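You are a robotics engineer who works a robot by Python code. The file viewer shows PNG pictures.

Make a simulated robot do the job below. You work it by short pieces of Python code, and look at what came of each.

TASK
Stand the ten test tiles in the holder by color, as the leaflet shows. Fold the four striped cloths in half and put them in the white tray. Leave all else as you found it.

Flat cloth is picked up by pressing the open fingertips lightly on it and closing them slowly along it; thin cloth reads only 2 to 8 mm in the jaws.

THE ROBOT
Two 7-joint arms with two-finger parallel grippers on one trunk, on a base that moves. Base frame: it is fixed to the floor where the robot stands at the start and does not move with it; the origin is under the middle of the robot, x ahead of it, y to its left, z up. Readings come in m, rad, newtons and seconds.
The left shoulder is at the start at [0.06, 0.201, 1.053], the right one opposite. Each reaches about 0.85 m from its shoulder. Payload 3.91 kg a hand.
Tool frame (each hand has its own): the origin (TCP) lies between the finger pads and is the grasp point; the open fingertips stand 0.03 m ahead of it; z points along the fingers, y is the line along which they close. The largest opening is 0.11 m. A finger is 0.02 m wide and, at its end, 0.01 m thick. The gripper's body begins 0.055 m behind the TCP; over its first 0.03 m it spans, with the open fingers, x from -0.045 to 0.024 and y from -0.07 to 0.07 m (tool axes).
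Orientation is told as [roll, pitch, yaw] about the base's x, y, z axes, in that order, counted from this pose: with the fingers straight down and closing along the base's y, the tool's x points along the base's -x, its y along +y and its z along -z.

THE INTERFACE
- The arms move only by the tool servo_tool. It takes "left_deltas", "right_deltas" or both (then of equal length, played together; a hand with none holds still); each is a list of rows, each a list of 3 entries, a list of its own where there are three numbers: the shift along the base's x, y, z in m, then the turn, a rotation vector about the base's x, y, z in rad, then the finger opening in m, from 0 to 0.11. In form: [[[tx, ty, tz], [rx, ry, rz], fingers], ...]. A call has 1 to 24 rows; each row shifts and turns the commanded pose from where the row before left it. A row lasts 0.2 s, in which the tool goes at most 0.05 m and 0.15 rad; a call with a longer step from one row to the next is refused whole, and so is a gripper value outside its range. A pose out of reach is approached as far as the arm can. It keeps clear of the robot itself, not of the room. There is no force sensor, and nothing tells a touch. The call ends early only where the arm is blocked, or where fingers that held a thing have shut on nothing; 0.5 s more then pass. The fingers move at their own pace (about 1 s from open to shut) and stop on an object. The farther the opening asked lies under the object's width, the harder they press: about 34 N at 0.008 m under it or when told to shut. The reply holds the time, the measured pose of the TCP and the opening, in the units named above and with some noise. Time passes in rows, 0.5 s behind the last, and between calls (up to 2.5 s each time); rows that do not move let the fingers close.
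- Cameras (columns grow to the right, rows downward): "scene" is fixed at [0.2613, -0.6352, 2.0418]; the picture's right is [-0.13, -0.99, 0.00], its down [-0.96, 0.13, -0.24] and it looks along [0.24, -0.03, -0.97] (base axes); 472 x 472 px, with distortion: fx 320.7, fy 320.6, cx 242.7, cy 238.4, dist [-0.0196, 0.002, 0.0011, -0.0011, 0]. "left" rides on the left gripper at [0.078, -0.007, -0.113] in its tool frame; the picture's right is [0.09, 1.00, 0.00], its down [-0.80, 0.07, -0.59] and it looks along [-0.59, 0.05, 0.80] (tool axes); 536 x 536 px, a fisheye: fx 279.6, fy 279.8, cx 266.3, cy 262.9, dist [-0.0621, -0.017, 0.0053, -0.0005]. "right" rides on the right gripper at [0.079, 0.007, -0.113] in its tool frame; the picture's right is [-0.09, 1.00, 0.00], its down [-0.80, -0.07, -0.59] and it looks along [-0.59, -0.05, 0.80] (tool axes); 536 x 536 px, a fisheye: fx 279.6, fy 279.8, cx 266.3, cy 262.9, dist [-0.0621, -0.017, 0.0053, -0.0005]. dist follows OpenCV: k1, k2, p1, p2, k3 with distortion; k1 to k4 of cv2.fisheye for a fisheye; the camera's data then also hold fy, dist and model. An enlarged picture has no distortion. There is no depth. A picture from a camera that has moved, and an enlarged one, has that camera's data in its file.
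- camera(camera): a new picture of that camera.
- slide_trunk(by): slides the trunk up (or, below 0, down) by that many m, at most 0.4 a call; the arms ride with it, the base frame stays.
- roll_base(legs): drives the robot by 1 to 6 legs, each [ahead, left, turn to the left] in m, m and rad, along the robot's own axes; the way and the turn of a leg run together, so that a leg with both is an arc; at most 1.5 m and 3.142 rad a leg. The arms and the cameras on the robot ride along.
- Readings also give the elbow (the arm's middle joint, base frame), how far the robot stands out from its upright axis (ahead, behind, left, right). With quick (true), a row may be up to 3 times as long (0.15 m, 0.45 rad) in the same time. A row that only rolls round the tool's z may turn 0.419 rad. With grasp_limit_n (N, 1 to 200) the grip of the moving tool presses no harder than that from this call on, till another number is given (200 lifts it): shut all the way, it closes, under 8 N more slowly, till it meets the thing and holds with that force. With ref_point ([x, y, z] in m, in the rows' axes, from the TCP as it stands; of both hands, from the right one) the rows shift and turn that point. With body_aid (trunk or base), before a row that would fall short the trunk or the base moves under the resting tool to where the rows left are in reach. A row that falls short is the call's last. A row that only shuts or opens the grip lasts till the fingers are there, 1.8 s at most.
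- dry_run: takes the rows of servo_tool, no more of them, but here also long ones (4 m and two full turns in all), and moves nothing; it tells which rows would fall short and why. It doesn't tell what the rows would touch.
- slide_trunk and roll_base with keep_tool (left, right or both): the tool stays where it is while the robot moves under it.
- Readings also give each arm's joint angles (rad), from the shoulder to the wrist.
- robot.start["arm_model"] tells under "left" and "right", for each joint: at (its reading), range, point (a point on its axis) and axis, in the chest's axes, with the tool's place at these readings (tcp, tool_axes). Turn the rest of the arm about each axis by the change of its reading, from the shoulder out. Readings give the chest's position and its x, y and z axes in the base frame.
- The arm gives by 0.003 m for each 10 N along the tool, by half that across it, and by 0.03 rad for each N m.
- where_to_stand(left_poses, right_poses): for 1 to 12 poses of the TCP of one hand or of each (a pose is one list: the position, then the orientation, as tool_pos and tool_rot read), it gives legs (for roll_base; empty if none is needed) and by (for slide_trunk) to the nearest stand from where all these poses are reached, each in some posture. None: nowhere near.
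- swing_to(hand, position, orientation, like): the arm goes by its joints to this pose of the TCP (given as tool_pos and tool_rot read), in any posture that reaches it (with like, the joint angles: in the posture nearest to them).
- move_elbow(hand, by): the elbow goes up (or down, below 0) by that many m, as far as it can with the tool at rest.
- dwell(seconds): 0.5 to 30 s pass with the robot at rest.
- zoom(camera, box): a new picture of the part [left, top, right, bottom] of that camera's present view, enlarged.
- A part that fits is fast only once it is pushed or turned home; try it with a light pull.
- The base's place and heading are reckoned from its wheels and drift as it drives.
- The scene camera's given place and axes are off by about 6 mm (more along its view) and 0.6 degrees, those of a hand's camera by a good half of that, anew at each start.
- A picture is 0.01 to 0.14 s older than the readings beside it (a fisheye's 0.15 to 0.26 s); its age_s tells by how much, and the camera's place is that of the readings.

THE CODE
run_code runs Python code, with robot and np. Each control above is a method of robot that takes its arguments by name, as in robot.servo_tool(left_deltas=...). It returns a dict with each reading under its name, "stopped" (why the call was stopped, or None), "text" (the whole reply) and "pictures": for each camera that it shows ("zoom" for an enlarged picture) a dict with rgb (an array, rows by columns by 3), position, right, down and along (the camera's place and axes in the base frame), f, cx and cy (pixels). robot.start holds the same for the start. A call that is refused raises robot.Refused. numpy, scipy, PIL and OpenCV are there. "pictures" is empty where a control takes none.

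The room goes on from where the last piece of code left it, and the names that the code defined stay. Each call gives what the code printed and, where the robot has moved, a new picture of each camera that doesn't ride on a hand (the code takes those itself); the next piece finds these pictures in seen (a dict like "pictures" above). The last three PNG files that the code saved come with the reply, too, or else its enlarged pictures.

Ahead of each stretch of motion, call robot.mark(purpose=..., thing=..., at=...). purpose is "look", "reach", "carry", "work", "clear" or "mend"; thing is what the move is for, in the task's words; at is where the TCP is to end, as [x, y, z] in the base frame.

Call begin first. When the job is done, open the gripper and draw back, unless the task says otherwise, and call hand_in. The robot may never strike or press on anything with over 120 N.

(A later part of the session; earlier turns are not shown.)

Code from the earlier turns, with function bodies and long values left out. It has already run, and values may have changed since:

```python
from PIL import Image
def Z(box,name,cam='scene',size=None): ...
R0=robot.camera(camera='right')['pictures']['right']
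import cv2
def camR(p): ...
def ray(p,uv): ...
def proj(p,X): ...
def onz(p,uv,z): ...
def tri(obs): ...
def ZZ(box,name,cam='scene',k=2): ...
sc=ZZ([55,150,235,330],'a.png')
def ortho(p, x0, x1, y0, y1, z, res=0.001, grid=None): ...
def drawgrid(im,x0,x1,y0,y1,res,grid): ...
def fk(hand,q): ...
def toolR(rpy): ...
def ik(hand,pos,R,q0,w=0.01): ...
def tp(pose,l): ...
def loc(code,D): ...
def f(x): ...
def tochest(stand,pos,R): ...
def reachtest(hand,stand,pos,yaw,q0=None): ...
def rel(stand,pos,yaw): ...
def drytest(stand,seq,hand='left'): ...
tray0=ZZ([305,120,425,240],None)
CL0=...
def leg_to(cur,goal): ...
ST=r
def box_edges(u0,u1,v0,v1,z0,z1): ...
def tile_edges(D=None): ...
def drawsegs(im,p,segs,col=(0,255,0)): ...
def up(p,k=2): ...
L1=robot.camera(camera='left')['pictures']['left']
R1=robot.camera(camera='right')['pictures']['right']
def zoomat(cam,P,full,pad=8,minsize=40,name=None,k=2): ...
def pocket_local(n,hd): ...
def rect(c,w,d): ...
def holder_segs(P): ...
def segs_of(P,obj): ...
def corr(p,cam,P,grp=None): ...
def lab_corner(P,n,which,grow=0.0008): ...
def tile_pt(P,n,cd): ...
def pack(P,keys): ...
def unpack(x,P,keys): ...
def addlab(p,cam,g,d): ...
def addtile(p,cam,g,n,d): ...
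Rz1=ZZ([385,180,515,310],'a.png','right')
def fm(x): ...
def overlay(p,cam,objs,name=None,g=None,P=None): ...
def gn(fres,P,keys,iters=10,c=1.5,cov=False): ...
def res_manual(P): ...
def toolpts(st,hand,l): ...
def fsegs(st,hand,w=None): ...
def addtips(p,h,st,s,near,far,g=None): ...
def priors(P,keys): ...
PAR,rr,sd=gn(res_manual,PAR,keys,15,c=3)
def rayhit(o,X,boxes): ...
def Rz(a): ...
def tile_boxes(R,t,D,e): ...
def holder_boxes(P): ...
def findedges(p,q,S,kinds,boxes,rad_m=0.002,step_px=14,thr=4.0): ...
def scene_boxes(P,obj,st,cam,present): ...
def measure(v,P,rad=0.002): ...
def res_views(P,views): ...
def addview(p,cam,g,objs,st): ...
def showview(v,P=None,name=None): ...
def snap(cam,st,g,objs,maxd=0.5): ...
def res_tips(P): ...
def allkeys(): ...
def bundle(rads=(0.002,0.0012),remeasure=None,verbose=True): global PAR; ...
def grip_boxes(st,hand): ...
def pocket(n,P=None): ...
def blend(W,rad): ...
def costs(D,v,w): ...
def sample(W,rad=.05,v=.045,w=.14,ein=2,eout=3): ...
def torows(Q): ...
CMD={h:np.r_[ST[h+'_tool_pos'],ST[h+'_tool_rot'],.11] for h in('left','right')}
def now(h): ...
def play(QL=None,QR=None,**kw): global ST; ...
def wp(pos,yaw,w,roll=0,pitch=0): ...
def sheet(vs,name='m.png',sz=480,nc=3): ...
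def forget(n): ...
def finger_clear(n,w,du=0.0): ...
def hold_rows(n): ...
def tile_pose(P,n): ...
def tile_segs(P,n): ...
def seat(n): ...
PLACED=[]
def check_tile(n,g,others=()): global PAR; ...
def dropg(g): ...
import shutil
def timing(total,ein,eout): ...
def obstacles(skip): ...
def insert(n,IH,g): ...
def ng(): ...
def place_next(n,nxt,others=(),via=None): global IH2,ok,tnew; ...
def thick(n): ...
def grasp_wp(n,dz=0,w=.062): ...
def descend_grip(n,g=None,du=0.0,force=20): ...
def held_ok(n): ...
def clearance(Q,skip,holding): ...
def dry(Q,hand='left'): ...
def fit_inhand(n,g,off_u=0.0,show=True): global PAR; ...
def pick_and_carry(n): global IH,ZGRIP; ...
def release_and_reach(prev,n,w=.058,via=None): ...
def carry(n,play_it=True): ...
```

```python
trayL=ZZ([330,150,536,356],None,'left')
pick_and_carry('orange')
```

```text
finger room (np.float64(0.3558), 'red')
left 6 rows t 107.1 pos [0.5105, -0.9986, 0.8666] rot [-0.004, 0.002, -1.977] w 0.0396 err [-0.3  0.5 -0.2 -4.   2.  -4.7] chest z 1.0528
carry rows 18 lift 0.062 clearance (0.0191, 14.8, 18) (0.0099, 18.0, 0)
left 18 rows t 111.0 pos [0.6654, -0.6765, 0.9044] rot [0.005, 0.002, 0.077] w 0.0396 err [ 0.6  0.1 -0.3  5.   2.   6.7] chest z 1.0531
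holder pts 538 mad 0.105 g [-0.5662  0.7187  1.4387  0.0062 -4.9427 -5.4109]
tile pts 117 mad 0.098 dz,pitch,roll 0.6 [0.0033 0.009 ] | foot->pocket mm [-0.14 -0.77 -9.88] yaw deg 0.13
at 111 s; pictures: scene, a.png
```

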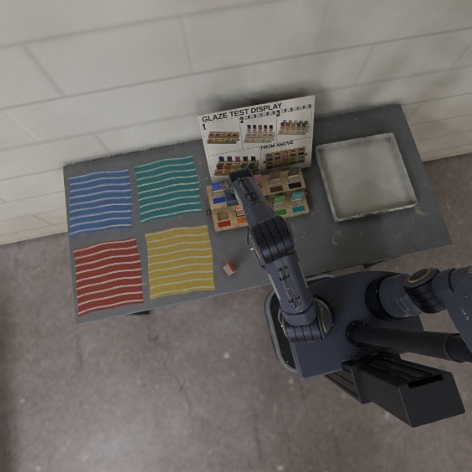

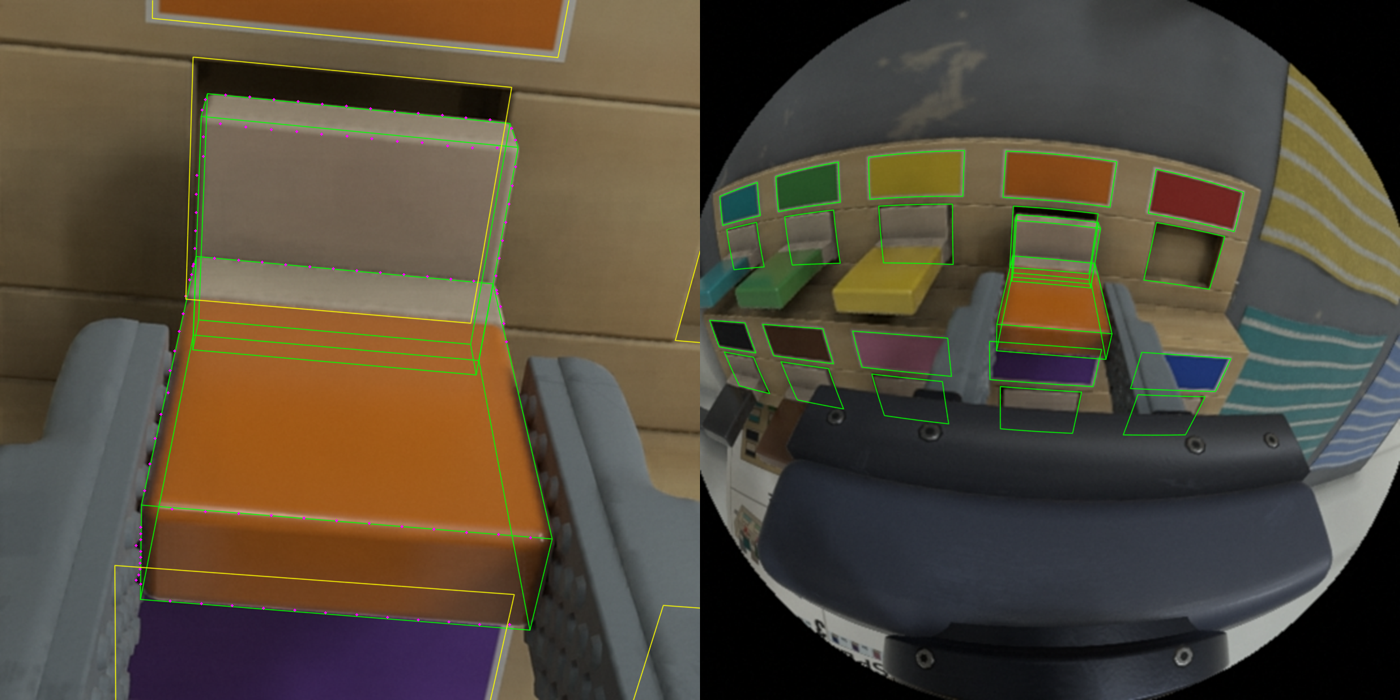

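```python
place_next('orange','red',[])
```

```text
left 5 rows t 112.4 pos [0.6651, -0.677, 0.8885] rot [0.005, 0.0, 0.075] w 0.0396 err [-0.2  0.3  0.5  0.  -2.  -4.3] chest z 1.0531
holder pts 425 mad 0.112 g [ 0.2581 -0.0187 -0.2747 -0.6133 -1.9867  0.0771]
tile pts 85 mad 0.155 dz,pitch,roll 1.5 [0.0031 0.0004] | foot->pocket mm [0.74 0.44 6.8 ] yaw deg -0.0
reach rows 13 clearance (0.0069, 1.0, 20)
left 1 rows t 113.2 pos [0.665, -0.6774, 0.8877] rot [0.005, 0.002, 0.075] w 0.0538 err [-0.1 -0.4 -0.8  0.   2.   0. ] chest z 1.0531
left 13 rows t 117.0 pos [0.4448, -0.6083, 0.9247] rot [0.0, -0.004, -1.1] w 0.0568 err [ 0.3 -0.5 -0.1  0.  -4.   0.6] chest z 1.0532
red pts 130 mad 0.133 shift mm/mrad [-0.6 -1.4 -3.4] ok True
at 117 s; pictures: scene, a.png, b.png
```

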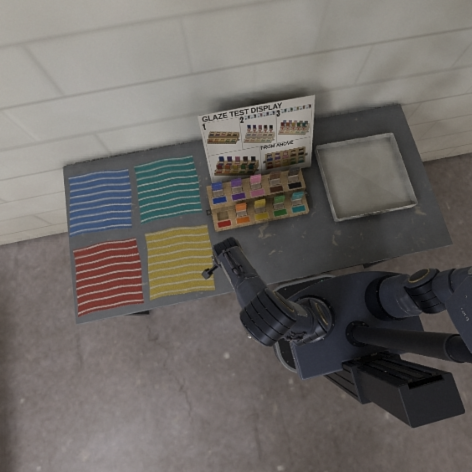

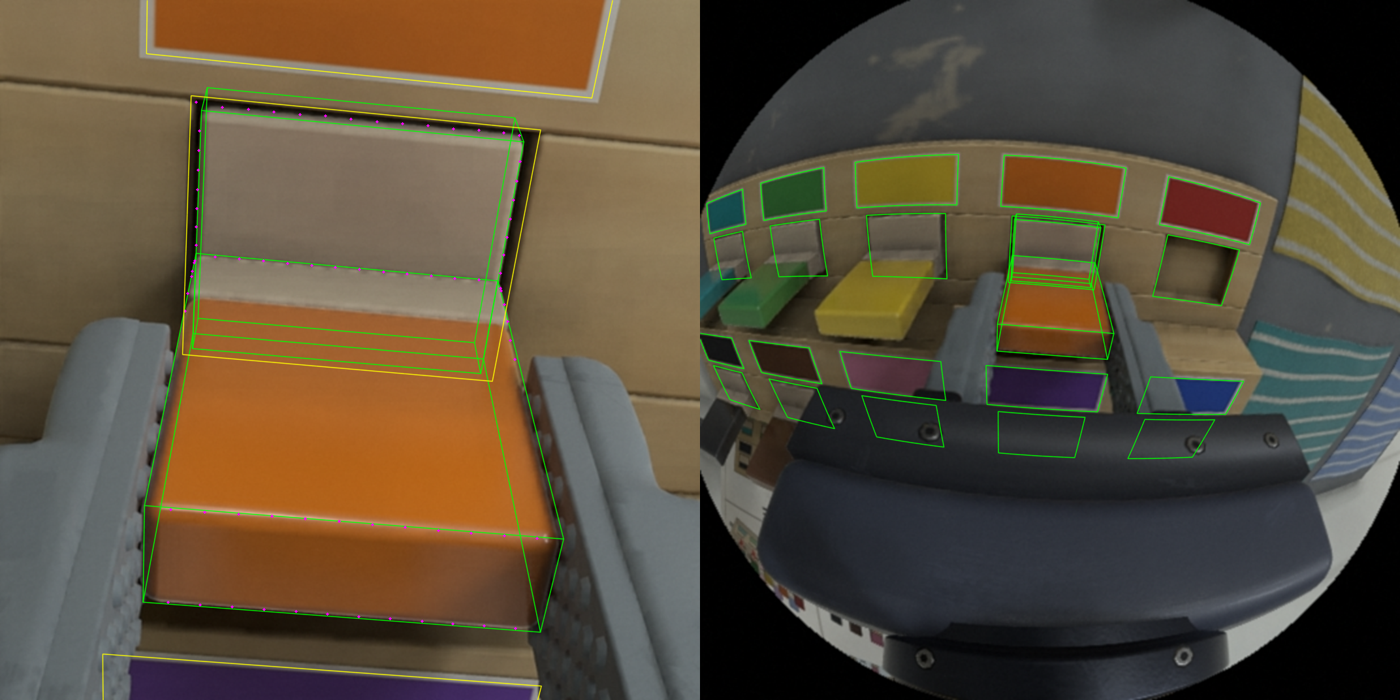

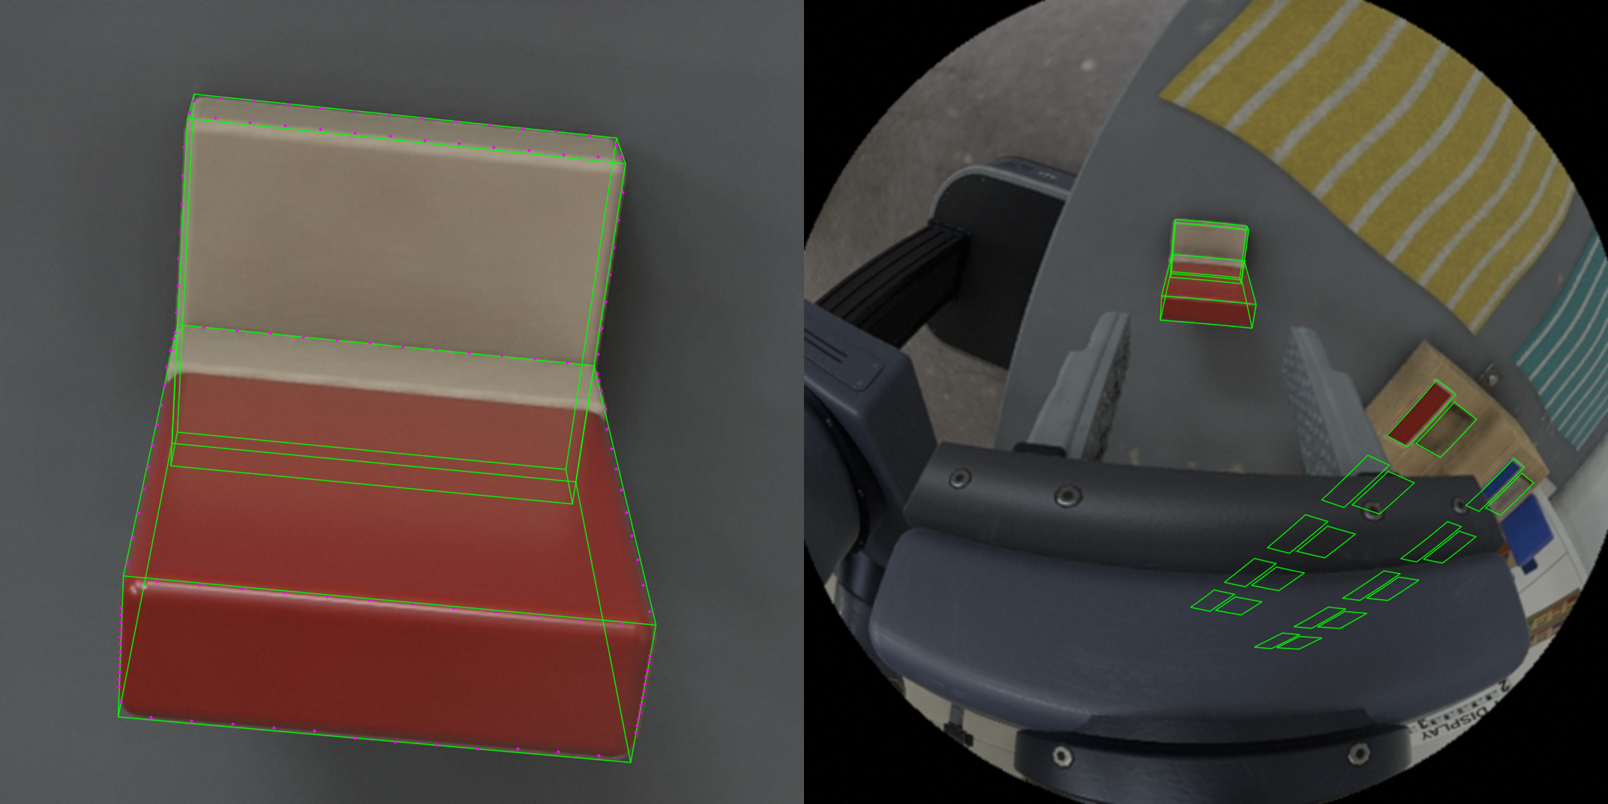

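```python
clothL=ZZ([230,10,500,280],None,'left')
pick_and_carry('red')
shutil.copy('a.png','c.png')
place_next('red',None)
```

```text
finger room (9, None)
left 6 rows t 119.4 pos [0.4439, -0.6092, 0.8664] rot [0.0, 0.007, -1.1] w 0.0396 err [-0.1 -0.5 -0.4  0.   7.   3. ] chest z 1.0532
carry rows 12 lift 0.062 clearance (0.0258, 9.0, 18) (0.0099, 12.0, 0)
left 12 rows t 122.1 pos [0.6594, -0.601, 0.9039] rot [0.0, -0.005, 0.068] w 0.0396 err [-0.1  0.8 -0.8  0.  -5.  -2.3] chest z 1.0531
holder pts 397 mad 0.087 g [ 0.2172 -0.219   1.3919  0.7212 -3.113  -0.5952]
tile pts 99 mad 0.116 dz,pitch,roll 0.1 [-0.0099  0.0003] | foot->pocket mm [-0.45 -0.66 -8.88] yaw deg 0.22
left 5 rows t 123.3 pos [0.6589, -0.6022, 0.8888] rot [0.0, -0.004, 0.068] w 0.0396 err [-0.  -0.6  0.9  0.   1.  -3.8] chest z 1.0531
holder pts 327 mad 0.091 g [ 0.351  -0.2425  1.1385  0.2853 -2.9548 -0.3577]
tile pts 102 mad 0.146 dz,pitch,roll 1.4 [-0.0148 -0.0003] | foot->pocket mm [0.92 0.68 5.25] yaw deg 0.29
at 123 s; pictures: scene, c.png, a.png
```

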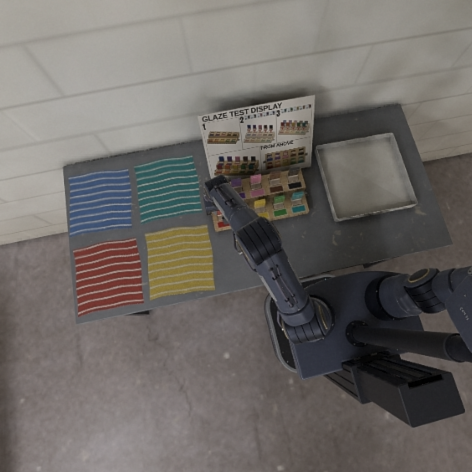

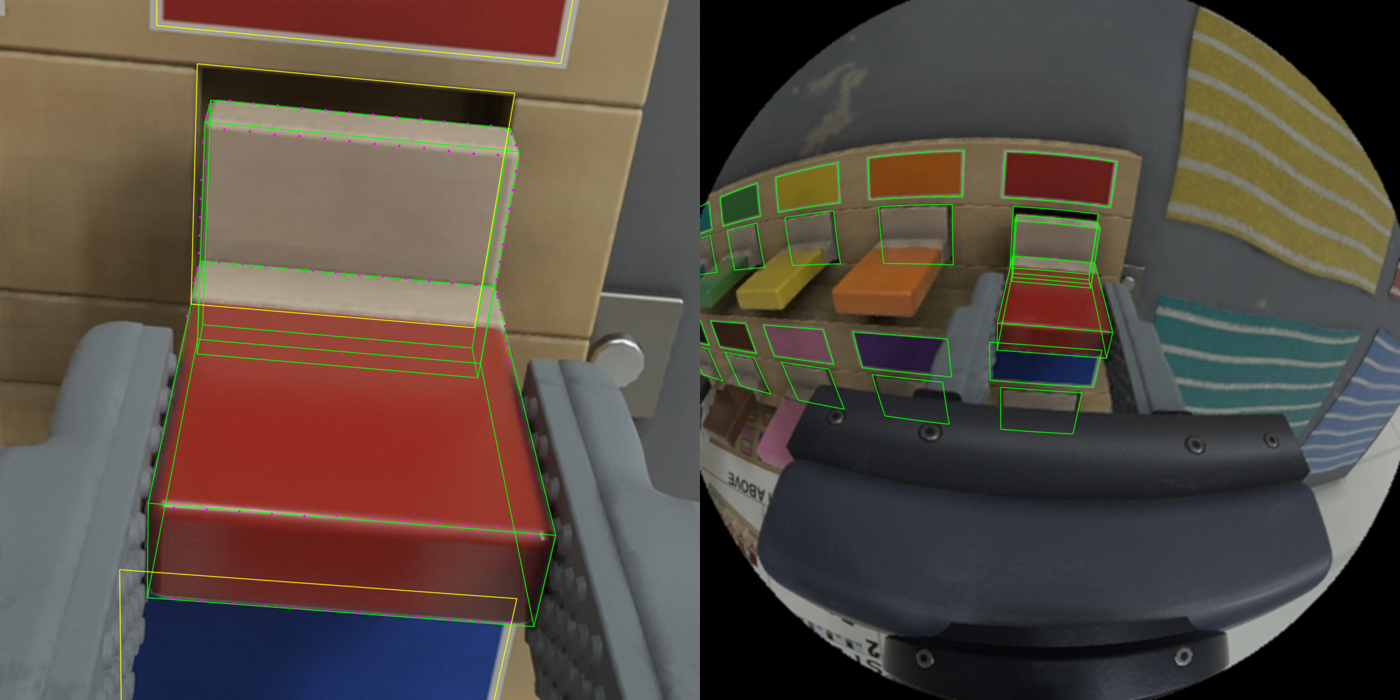

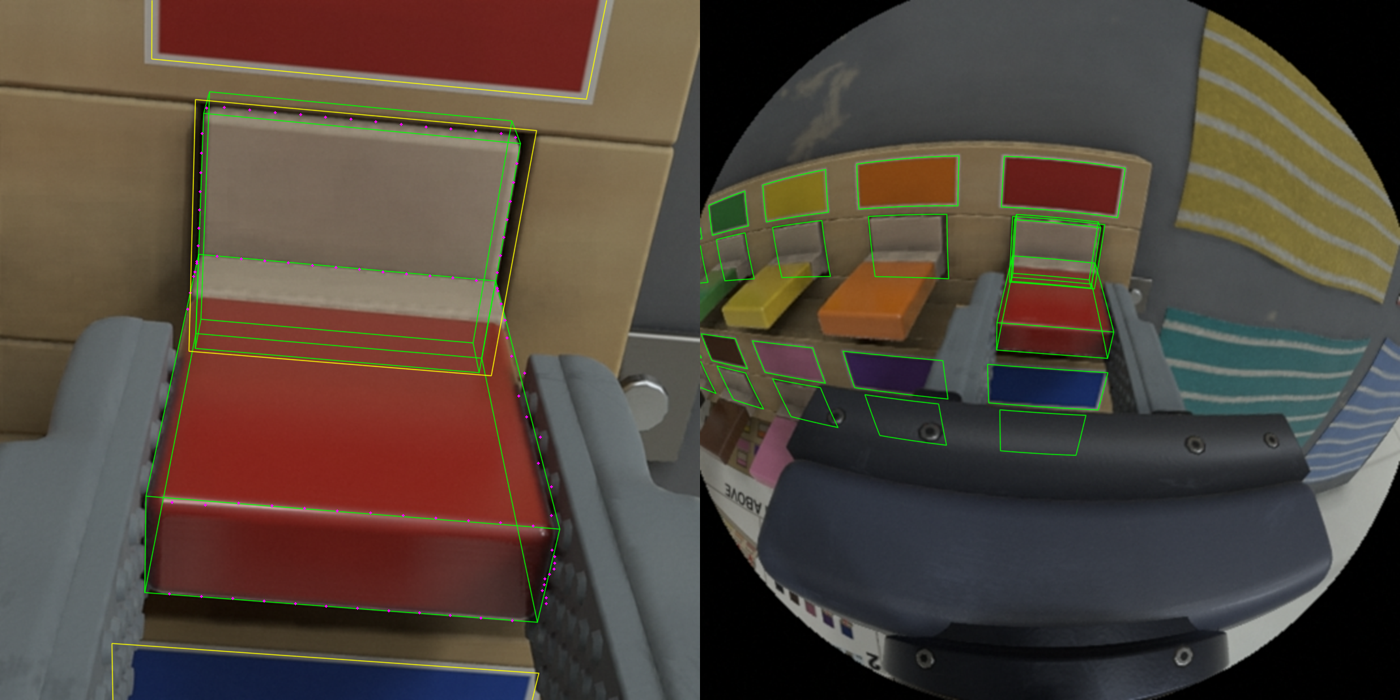

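```python
ZT=float(PAR['zt'][0])
def SC(p): return corr(p,'scene',PAR)
for n,p in CL0.items():
    pass
cc={'blue':[(72,146),(386,99),(405,409),(79,457)],'teal':[(415,87),(721,29),(772,331),(454,391)],'red':[(96,522),(427,458),(468,801),(124,876)],'yellow':[(473,439),(799,392),(840,733),(500,787)]}
CC={n:onz(SC(sc),v,ZT+.002)[:,:2] for n,v in cc.items()}
for n,v in CC.items(): print(n,v.round(3).tolist(),'sides',[round(float(np.linalg.norm(v[i]-v[(i+1)%4])),3) for i in range(4)])
print('table corner',onz(SC(sc),[(112,914),(43,87),(943,738)],ZT).round(3))
Image.fromarray(tray0['rgb']).save('a.png');Image.fromarray(trayL['rgb']).save('b.png');Image.fromarray(clothL['rgb']).save('c.png')
```

```text
blue [[0.914, 0.014], [0.921, -0.235], [0.66, -0.236], [0.656, 0.011]] sides [0.25, 0.261, 0.247, 0.259]
teal [[0.928, -0.259], [0.946, -0.508], [0.684, -0.521], [0.669, -0.274]] sides [0.25, 0.263, 0.248, 0.26]
red [[0.603, -0.001], [0.619, -0.25], [0.358, -0.265], [0.339, -0.018]] sides [0.25, 0.261, 0.248, 0.264]
yellow [[0.629, -0.286], [0.632, -0.536], [0.37, -0.537], [0.365, -0.289]] sides [0.25, 0.262, 0.249, 0.264]
table corner [[ 0.314 -0.008  0.8  ]
 [ 0.97   0.038  0.8  ]
 [ 0.356 -0.611  0.8  ]]
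at 123 s; pictures: a.png, b.png, c.png
```

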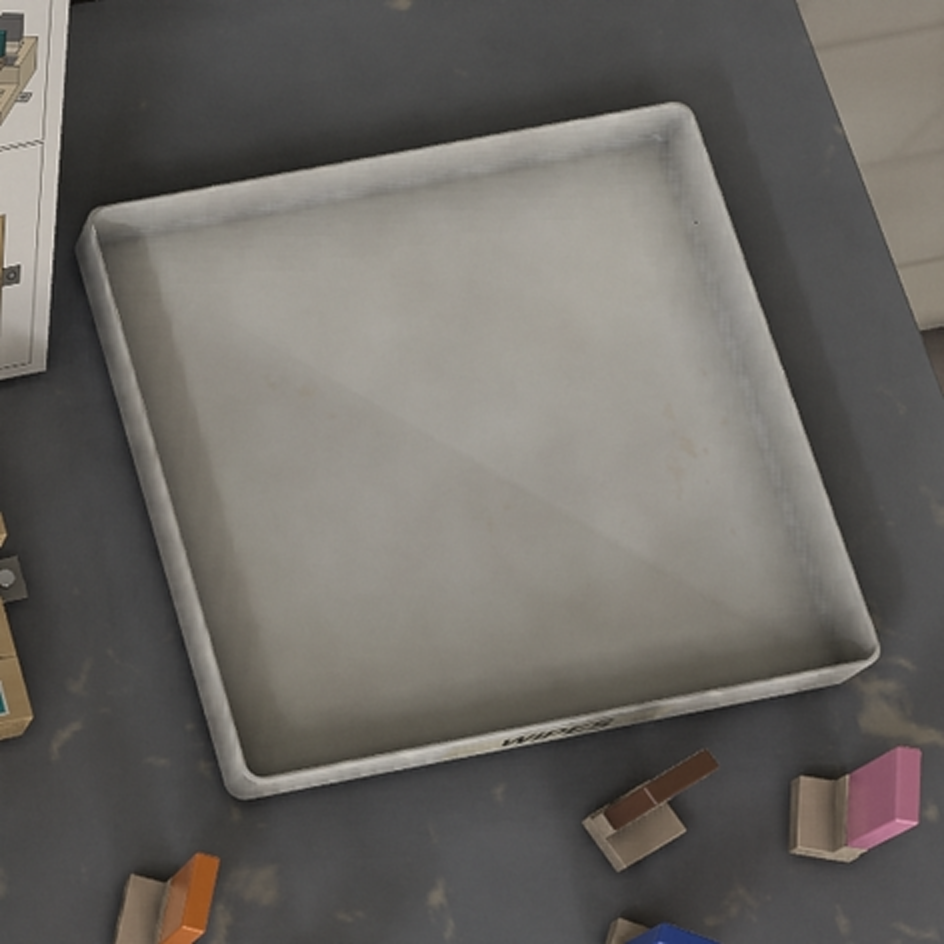

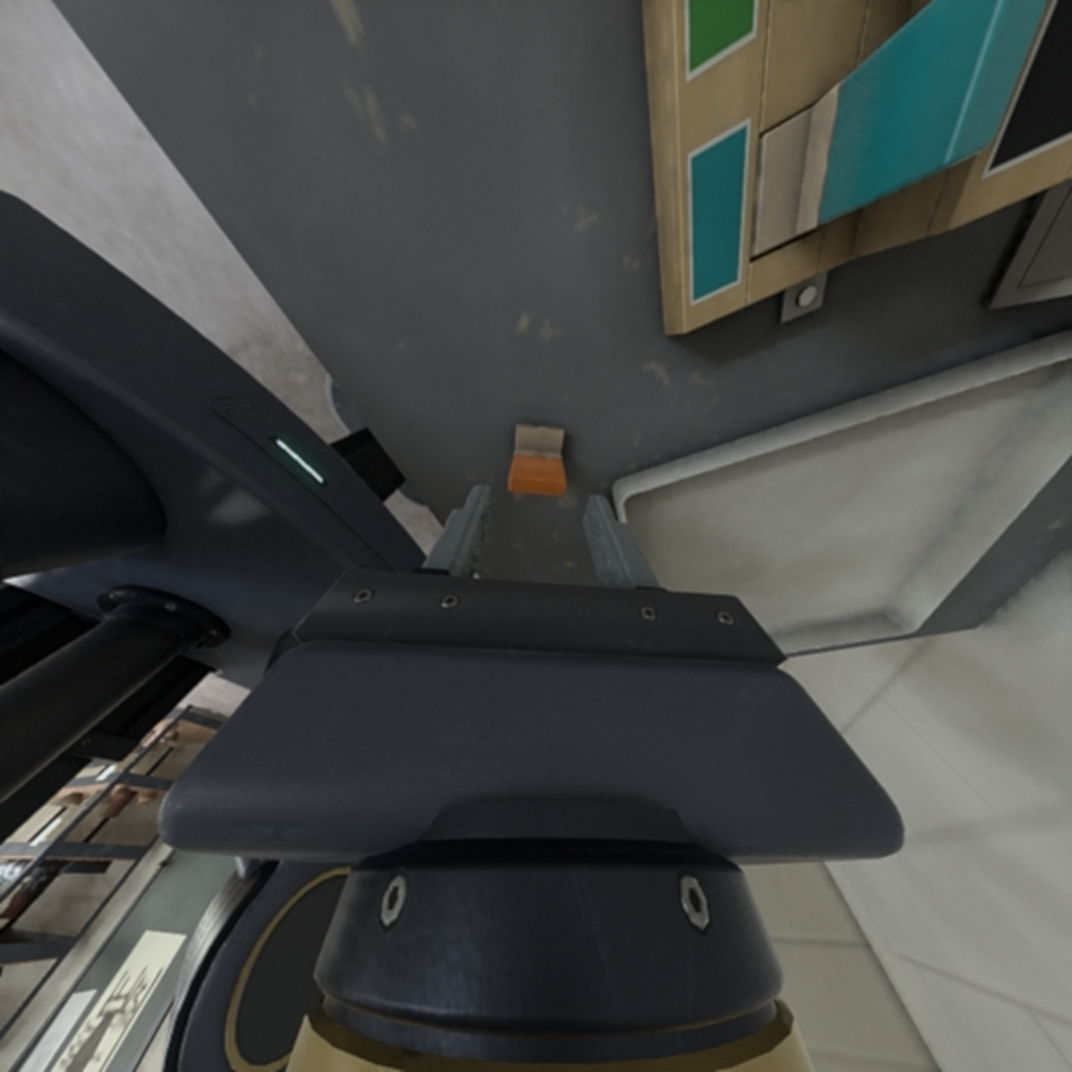

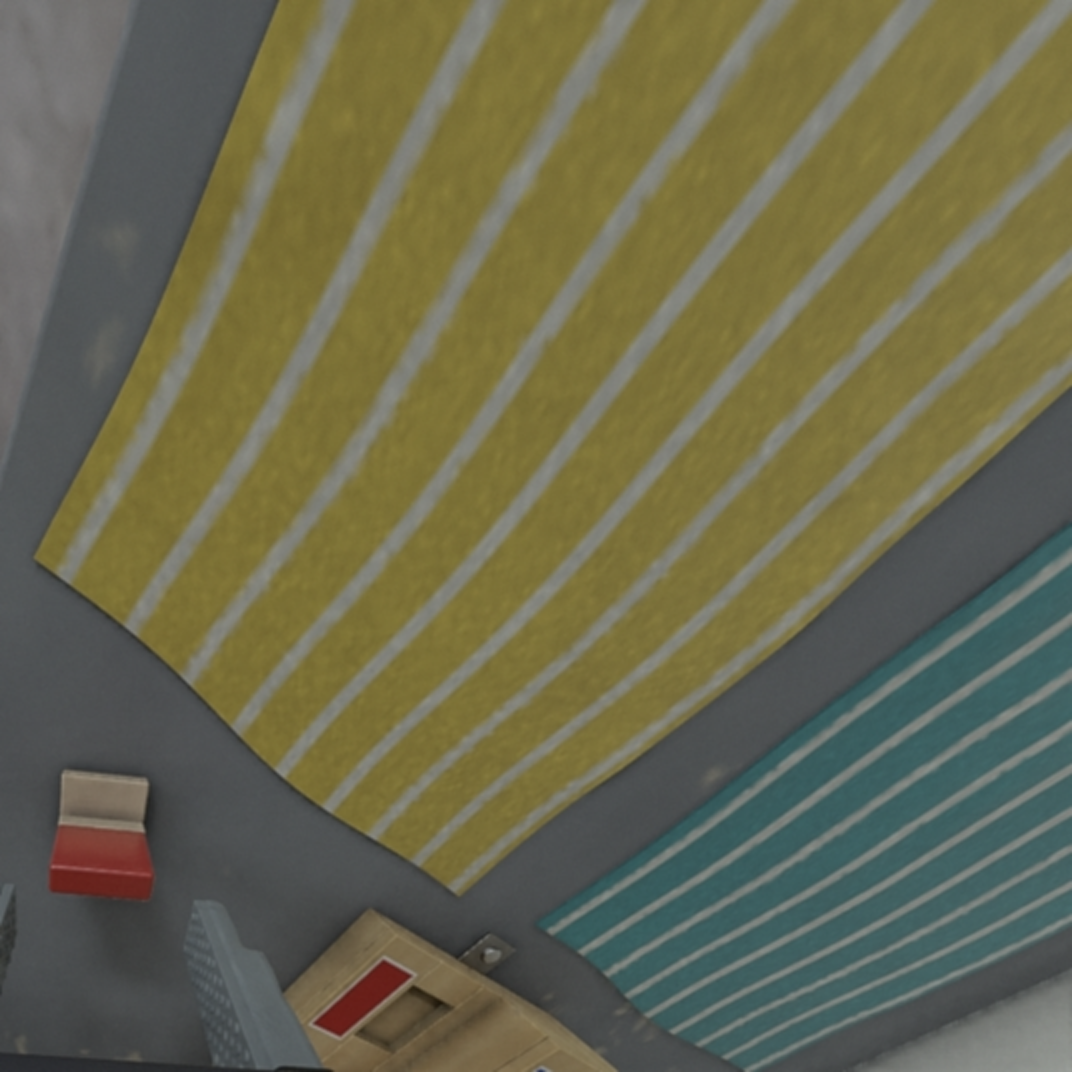

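```python
q=SC(tray0)
bot=onz(q,[(228,802),(846,681),(74,250)],ZT);print('bottom',bot.round(3))
for h in(.035,.04,.045,.05): print(h,onz(q,[(243,783),(885,659),(88,206),(691,99)],ZT+h)[:,:2].round(3).tolist())
print('rim near-left by tri',tri([(q,(246,778)),(corr(Rz1,'right',PAR),(829,712)),(corr(up(L1),'left',PAR),(497,320))]))
qc=corr(clothL,'left',PAR)
for a_,b_ in(((840,733),(34,559)),((799,392),(458,896)),((772,331),(538,925))): print(tri([(SC(sc),a_),(qc,b_)]))
Image.fromarray(ortho(q,.55,.98,-1.43,-1.0,ZT+.004,.0005,.05)).save('a.png')
```

```text
bottom [[ 0.573 -1.045  0.8  ]
 [ 0.594 -1.382  0.8  ]
 [ 0.896 -1.026  0.8  ]]
0.035 [[0.573, -1.042], [0.593, -1.383], [0.903, -1.027], [0.922, -1.365]]
0.04 [[0.572, -1.041], [0.592, -1.38], [0.9, -1.025], [0.919, -1.362]]
0.045 [[0.57, -1.039], [0.59, -1.377], [0.897, -1.024], [0.916, -1.359]]
0.05 [[0.569, -1.037], [0.589, -1.374], [0.895, -1.022], [0.914, -1.356]]
rim near-left by tri (array([ 0.574 , -1.0454,  0.8327]), [0.0019, 0.0027, 0.0045])
(array([ 0.3699, -0.5381,  0.8025]), [0.0009, 0.0009])
(array([ 0.633 , -0.5365,  0.799 ]), [0.0003, 0.0003])
(array([ 0.6833, -0.5224,  0.8038]), [0.0011, 0.0011])
at 123 s; pictures: a.png
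```

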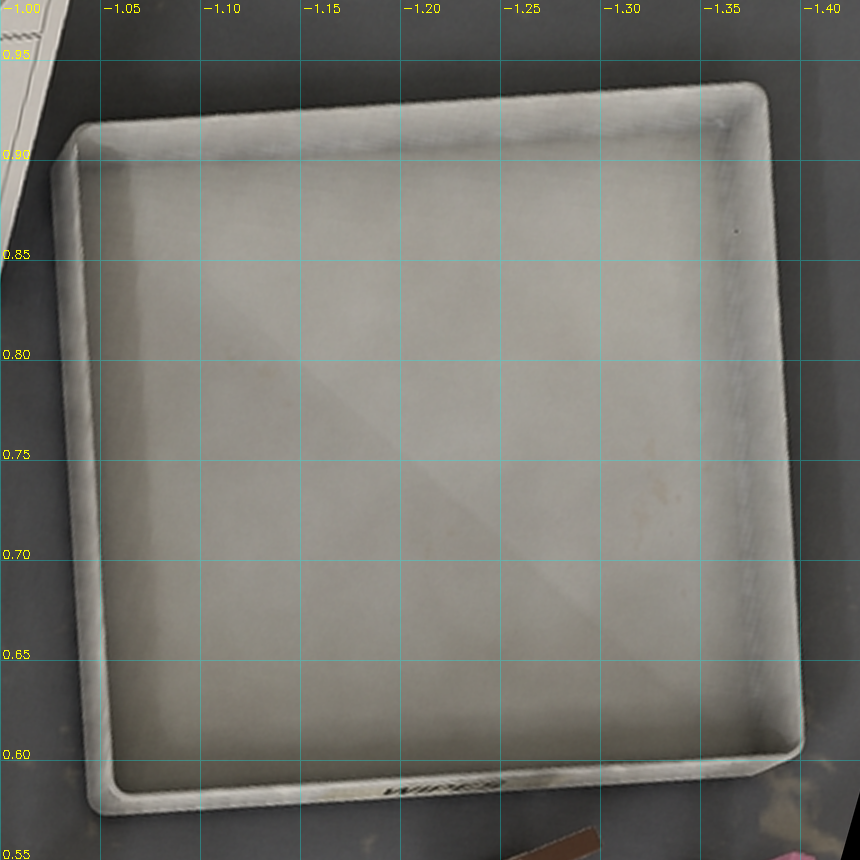

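```python
TRAY=np.array([0.748,-1.204,0.059])
qr=corr(R0,'right',PAR,'g0')
print('legs',onz(qr,[(385,150),(96,201)],0.0).round(3),'right leg now',onz(corr(up(R1),'right',PAR),[(578,240)],0).round(3))
print('leg top',onz(qr,[(482,228)],0.77).round(3), 'crossbar',onz(qr,[(401,166),(397,232)],0.17).round(3))
def bar2hands(B):
    """B rows: x,y,z(TCP),heading,tilt,half spacing,opening"""
    B=np.atleast_2d(B);v=np.stack([-np.sin(B[:,3]),np.cos(B[:,3]),0*B[:,3]],1);z=0*B[:,0]
    L=np.c_[B[:,:3]+v*B[:,5:6],-B[:,4],z,B[:,3]-np.pi/2,B[:,6]]
    R=np.c_[B[:,:3]-v*B[:,5:6],B[:,4],z,B[:,3]+np.pi/2,B[:,6]]
    return L,R
def base(): return np.array(ST['robot x, y, heading'])
def xf(B,frm,to):
    """bar rows given with the robot at stand frm -> the same relative pose with the robot at stand to"""
    B=np.array(np.atleast_2d(B),float);d=to[2]-frm[2]
    B[:,:2]=(B[:,:2]-frm[:2])@Rz(d)[:2,:2].T+to[:2];B[:,3]+=d;return B
def clothbar(n):
    c=CC[n];l=(c[0]+c[3])/2;r=(c[1]+c[2])/2;d=l-r
    return np.r_[(l+r)/2,ZT+.03,np.arctan2(-d[0],d[1]),0,.098,.05]
READY=np.array([.38,0,1.02,0,0,.098,.05])
STANDS={'yellow':np.array([.13,-.47,.03]),'red':np.array([.10,-.39,.2]),'teal':np.array([.25,-.44,.07]),'blue':np.array([.25,-.44,.25]),'tray':np.array([.27,-1.13,0.0])}
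def dry2(Bs,stand,dz=0.0):
    B=xf(Bs,stand,base());B[:,2]-=dz
    r0=xf(READY,np.zeros(3),base());r0[:,2]-=dz
    L,R=bar2hands(np.vstack([r0,B]))
    return robot.dry_run(left_deltas=torows(np.vstack([now('left'),L])),right_deltas=torows(np.vstack([now('right'),R])))['text']
for n in CC:
    b=clothbar(n);u_=b.copy();u_[2]+=.05;v_=b.copy();v_[2]+=.14;v_[0]-=.02
    print(n,b.round(3),dry2([u_,b,v_],STANDS[n],.07))
u=np.array([np.cos(TRAY[2]),np.sin(TRAY[2])])
def tb(s,z,tilt=0,w=0): return np.r_[TRAY[:2]+s*u,ZT+z,TRAY[2],tilt,.098,w]
print('far',dry2([tb(.15,.2),tb(.13,.15),tb(.08,.09,-.3),tb(.01,.04,-.45),tb(-.04,.1,-.45)],STANDS['tray'],.07))
print('near',dry2([tb(-.15,.2),tb(-.13,.15),tb(-.08,.09,.3),tb(-.01,.04,.45),tb(.04,.1,.45)],STANDS['tray'],.07))
```

```text
legs [[ 0.359 -0.041  0.   ]
 [ 0.459 -1.446  0.   ]] right leg now [[ 0.453 -1.463  0.   ]]
leg top [[ 0.313 -0.131  0.77 ]] crossbar [[ 0.381 -0.041  0.17 ]
 [ 0.684 -0.019  0.17 ]]
blue [ 0.788 -0.111  0.83   0.022  0.     0.098  0.05 ] every row is in reach
teal [ 0.807 -0.39   0.83   0.066  0.     0.098  0.05 ] every row is in reach
red [ 0.48  -0.134  0.83   0.07   0.     0.098  0.05 ] every row is in reach
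yellow [ 0.499 -0.412  0.83   0.016  0.     0.098  0.05 ] every row is in reach
far every row is in reach
near every row is in reach
at 123 s; pictures: scene
```

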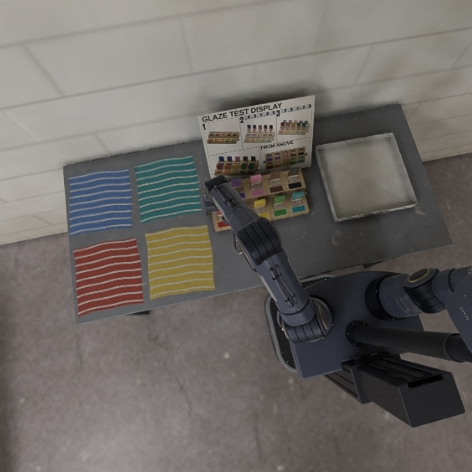

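```python
def sample2(WL,WR,rad=.05,v=.047,w=.145,ein=2,eout=3):
    """two hands, each along its own path, in the same number of rows"""
    Ds=[blend(W,rad) for W in(WL,WR)];Ss=[np.r_[0,np.cumsum(costs(D,v,w))] for D in Ds]
    ts=timing(max(s[-1] for s in Ss),ein,eout)
    return [np.vstack([D[0],np.stack([np.interp(ts*s[-1],s,D[:,k]) for k in range(7)],1)]) for D,s in zip(Ds,Ss)]
a=now('left');o=a.copy();o[6]=.054
up_=o.copy();up_[2]+=.075;up_[0]-=.004
r0=xf(READY,np.zeros(3),base());r0[:,2]=.97
L,R=bar2hands(r0);ar=now('right');mr=(ar+R[0])/2;mr[0]+=.03
QL,QR=sample2([o,up_,L[0]],[ar,mr,R[0]],rad=.025)
PLACED.append('red');print(len(QL),clearance(QL,None,False),clearance(QR,None,False))
d=robot.dry_run(left_deltas=torows(QL),right_deltas=torows(QR))['text'];print(d);assert 'every row' in d
robot.mark(purpose='clear',thing='red test tile',at=[float(x) for x in L[0,:3]])
play(np.array([a,o]));play(QL,QR)
robot.mark(purpose='reach',thing='yellow striped cloth',at=[.499,-.412,.83])
ST=robot.slide_trunk(by=.07);print(ST['stopped'],ST['chest position'],ST['trunk travel left (down, up)'])
def resync():
    for h in CMD: CMD[h]=now(h)
resync()
Lc=robot.camera(camera='left')['pictures']['left'];Rc=robot.camera(camera='right')['pictures']['right']
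Image.fromarray(np.hstack([up(Lc)['rgb'],up(Rc)['rgb']])).resize((1600,800)).save('a.png')
_=ZZ([200,150,315,265],'b.png')
```

```text
17 (0.0069, 0.2, 20) (0.1618, 16.0, 0)
every row is in reach
left 1 rows t 124.1 pos [0.659, -0.6012, 0.888] rot [0.0, -0.002, 0.077] w 0.0535 err [ 0.1  1.  -0.8  0.   2.   9. ] chest z 1.0531
left 16 rows t 128.5 pos [0.5427, -0.8747, 0.9703] rot [-0.002, -0.003, -1.468] w 0.0505 err [ 0.1  1.3  0.3 -2.  -3.   5.8] chest z 1.0526
right 16 rows t 128.5 pos [0.5603, -1.071, 0.9706] rot [0.003, 0.004, 1.667] w 0.0502 err [-1.3  0.   0.6  3.   4.  -0.8] chest z 1.0526
None [0.1754, -1.0123, 1.1226] [-0.567, 0.023]
at 130 s; pictures: scene, a.png, b.png
```

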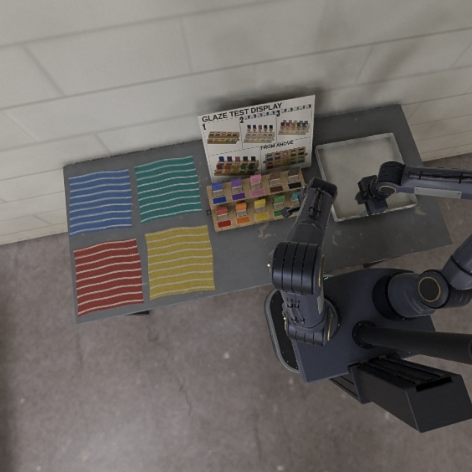

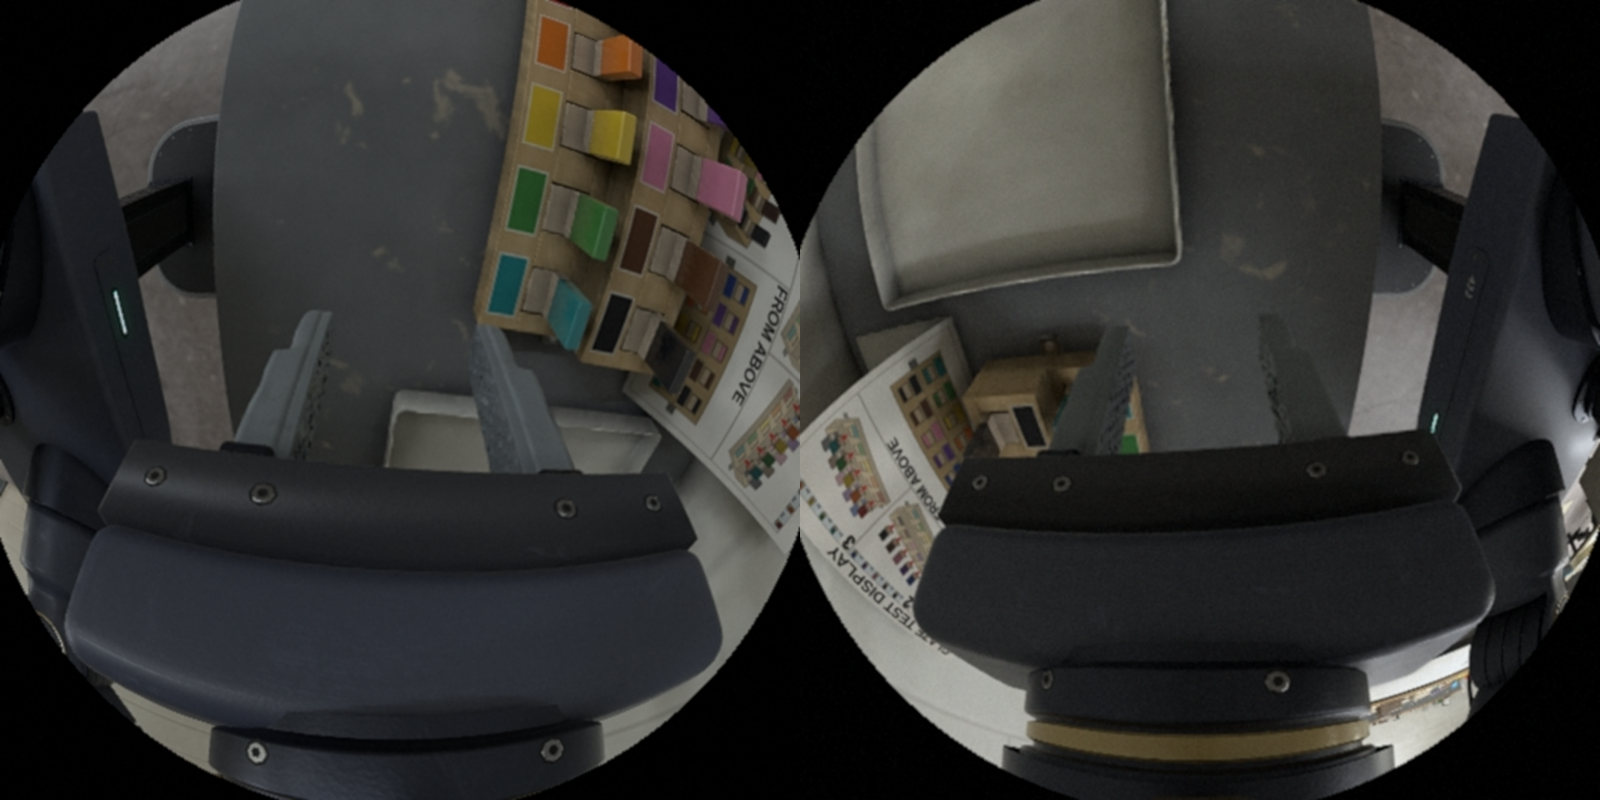

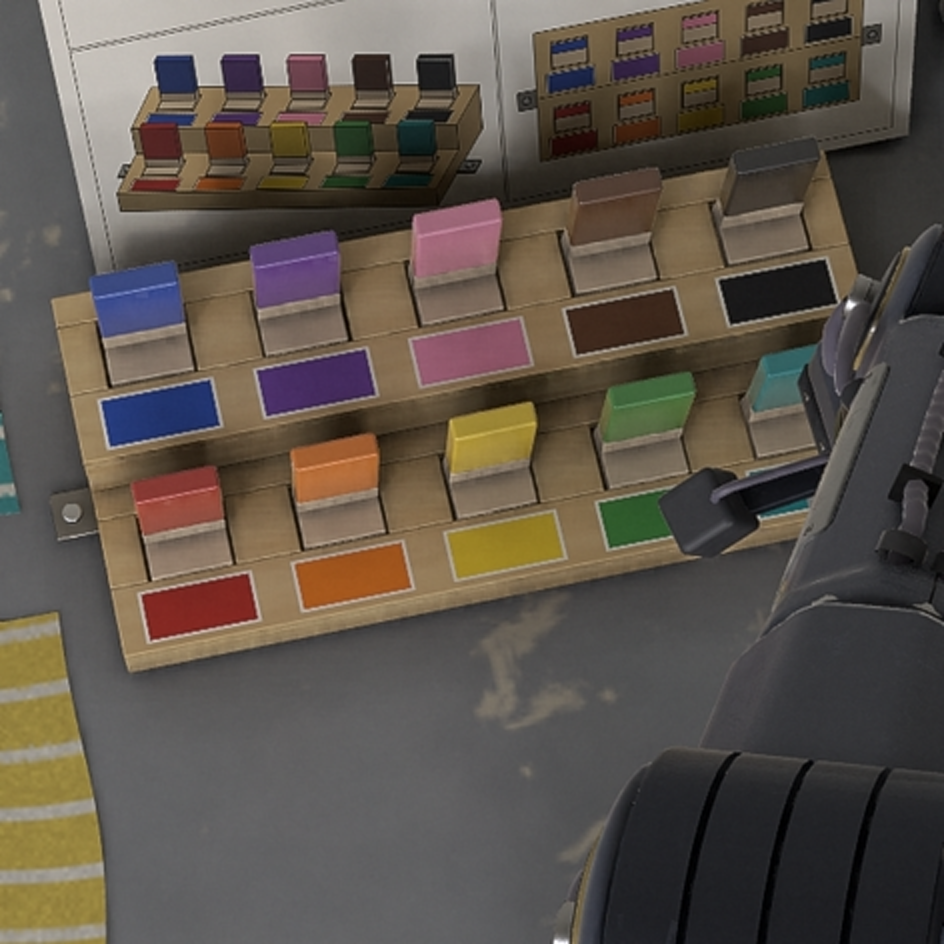

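```python
bb=base();k=536/800
def relpt(X): return np.r_[(X[:2]-bb[:2])@Rz(bb[2])[:2,:2],X[2]]
for nm,p,cam,pts in(('L',Lc,'left',[(96,112),(130,250),(160,400)]),('R',Rc,'right',[(694,115),(660,270),(628,400)])):
    q=corr(p,cam,PAR)
    for uv in pts: print(nm,uv,[relpt(onz(q,np.array(uv)*k,z)[0]).round(3).tolist() for z in(.83,.87,.91)])
def drive(goal,thing,purpose,at):
    global ST
    leg=leg_to(base(),goal);robot.mark(purpose=purpose,thing=thing,at=[float(x) for x in at])
    ST=robot.roll_base(legs=[leg]);resync()
    print('drove',np.round(leg,3),'->',base(),ST['stopped'],'t',ST['clock'],ST['left_width'],ST['right_width'])
drive(STANDS['yellow'],'yellow striped cloth','reach',[.499,-.412,.83])
def handviews(x0,x1,y0,y1,z,res=.0005,grid=.05,name='a.png'):
    out={}
    for h in('left','right'):
        out[h]=corr(robot.camera(camera=h)['pictures'][h],h,PAR)
    ims=[ortho(out[h],x0,x1,y0,y1,z,res,grid) for h in out]
    if name: Image.fromarray(np.hstack(ims)).save(name)
    return out
HV=handviews(.3,.72,-.62,-.2,ZT+.002)
```

```text
L (96, 112) [[0.084, 0.233, 0.83], [0.12, 0.225, 0.87], [0.157, 0.218, 0.91]]
L (130, 250) [[0.131, 0.079, 0.83], [0.161, 0.091, 0.87], [0.192, 0.103, 0.91]]
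L (160, 400) [[0.131, -0.095, 0.83], [0.162, -0.061, 0.87], [0.192, -0.027, 0.91]]
R (694, 115) [[0.08, -0.241, 0.83], [0.115, -0.233, 0.87], [0.151, -0.226, 0.91]]
R (660, 270) [[0.123, -0.064, 0.83], [0.153, -0.079, 0.87], [0.183, -0.093, 0.91]]
R (628, 400) [[0.13, 0.094, 0.83], [0.159, 0.06, 0.87], [0.189, 0.027, 0.91]]
drove [-0.01   0.542 -0.067] -> [ 0.1326 -0.4858  0.042 ] None t 133.2 0.0505 0.0502
at 133 s; pictures: scene, a.png
```

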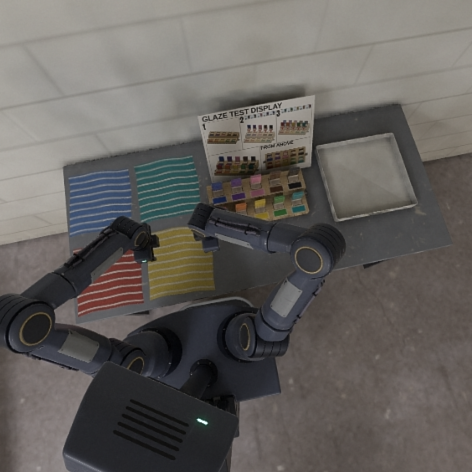

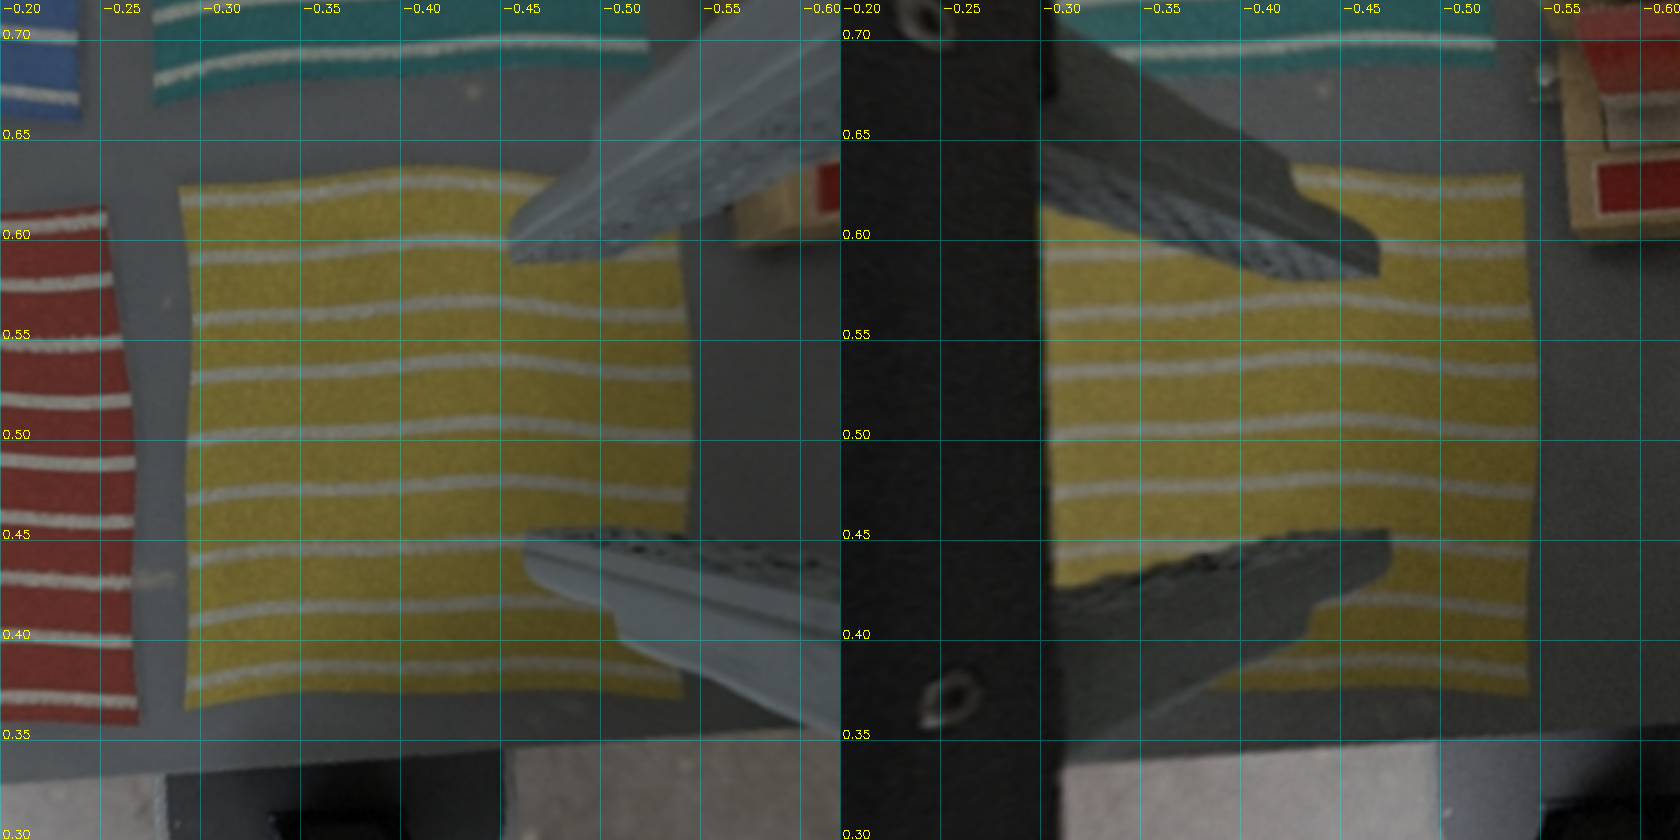

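```python
def nowbar():
    l,r=now('left'),now('right');d=l[:3]-r[:3]
    return np.r_[(l[:3]+r[:3])/2,np.arctan2(-d[0],d[1]),(r[3]-l[3])/2,np.linalg.norm(d[:2])/2,l[6]]
def barsample(W,rad=.05,v=.045,w=.12,ein=2,eout=3):
    D=blend(W,rad);d=np.diff(D,axis=0)
    c=np.maximum((np.linalg.norm(d[:,:3],axis=1)+np.abs(d[:,3])*.1+np.abs(d[:,5]))/v,np.hypot(d[:,3],d[:,4])/w)+1e-9
    s=np.r_[0,np.cumsum(c)];ts=timing(s[-1],ein,eout)*s[-1]
    return np.vstack([D[0],np.stack([np.interp(ts,s,D[:,k]) for k in range(7)],1)])
def playbar(B,fix=True,check=True,**kw):
    """play bar rows; with fix, each hand's own offset from the bar is taken out over the first rows"""
    L,R=bar2hands(B)
    if fix:
        f=np.clip(1-np.arange(len(B))/max(1,min(6,len(B)-1)),0,1)[:,None]
        for Q,h in((L,'left'),(R,'right')):
            e=now(h)-Q[0];e[6]=0;e[3:6]=np.where(np.abs(e[3:6])>.012,e[3:6],0);Q+=f*e
    if check and len(B)<=25:
        d=robot.dry_run(left_deltas=torows(L),right_deltas=torows(R))['text'];assert 'every row' in d,d
    return play(L,R,**kw)
def press_on(b,name):
    a=nowbar();m=b.copy();m[2]+=.04;m2=b.copy();m2[2]+=.008
    B=barsample([a,m,m2],rad=.06,eout=2)
    B=np.vstack([B[:-1],[m2+(b-m2)*f for f in(.3,.7,1)]])
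    robot.mark(purpose='reach',thing=name+' striped cloth',at=[float(x) for x in bar2hands(b)[0][0,:3]])
    return playbar(B)
PIN=np.array([.501,-.421,ZT+.029,.02,0,.100,.05])
press_on(PIN,'yellow')
def handpics(name='a.png',box=None):
    ims=[]
    for h in('left','right'):
        ims.append(cv2.resize(ZZ(box,None,h)['rgb'] if box else up(robot.camera(camera=h)['pictures'][h])['rgb'],(800,800),interpolation=cv2.INTER_AREA))
    Image.fromarray(np.hstack(ims)).save(name)
handpics('a.png',[150,100,390,340])
```

```text
left 10 rows t 135.5 pos [0.4986, -0.3205, 0.8316] rot [0.0, -0.005, -1.553] w 0.0505 err [-0.4  0.5  2.8  0.  -5.  -2.2] chest z 1.123
right 10 rows t 135.5 pos [0.5024, -0.52, 0.8315] rot [-0.002, 0.007, 1.595] w 0.0502 err [-0.6  1.   2.7 -2.   7.   4.2] chest z 1.123
at 136 s; pictures: scene, a.png
```

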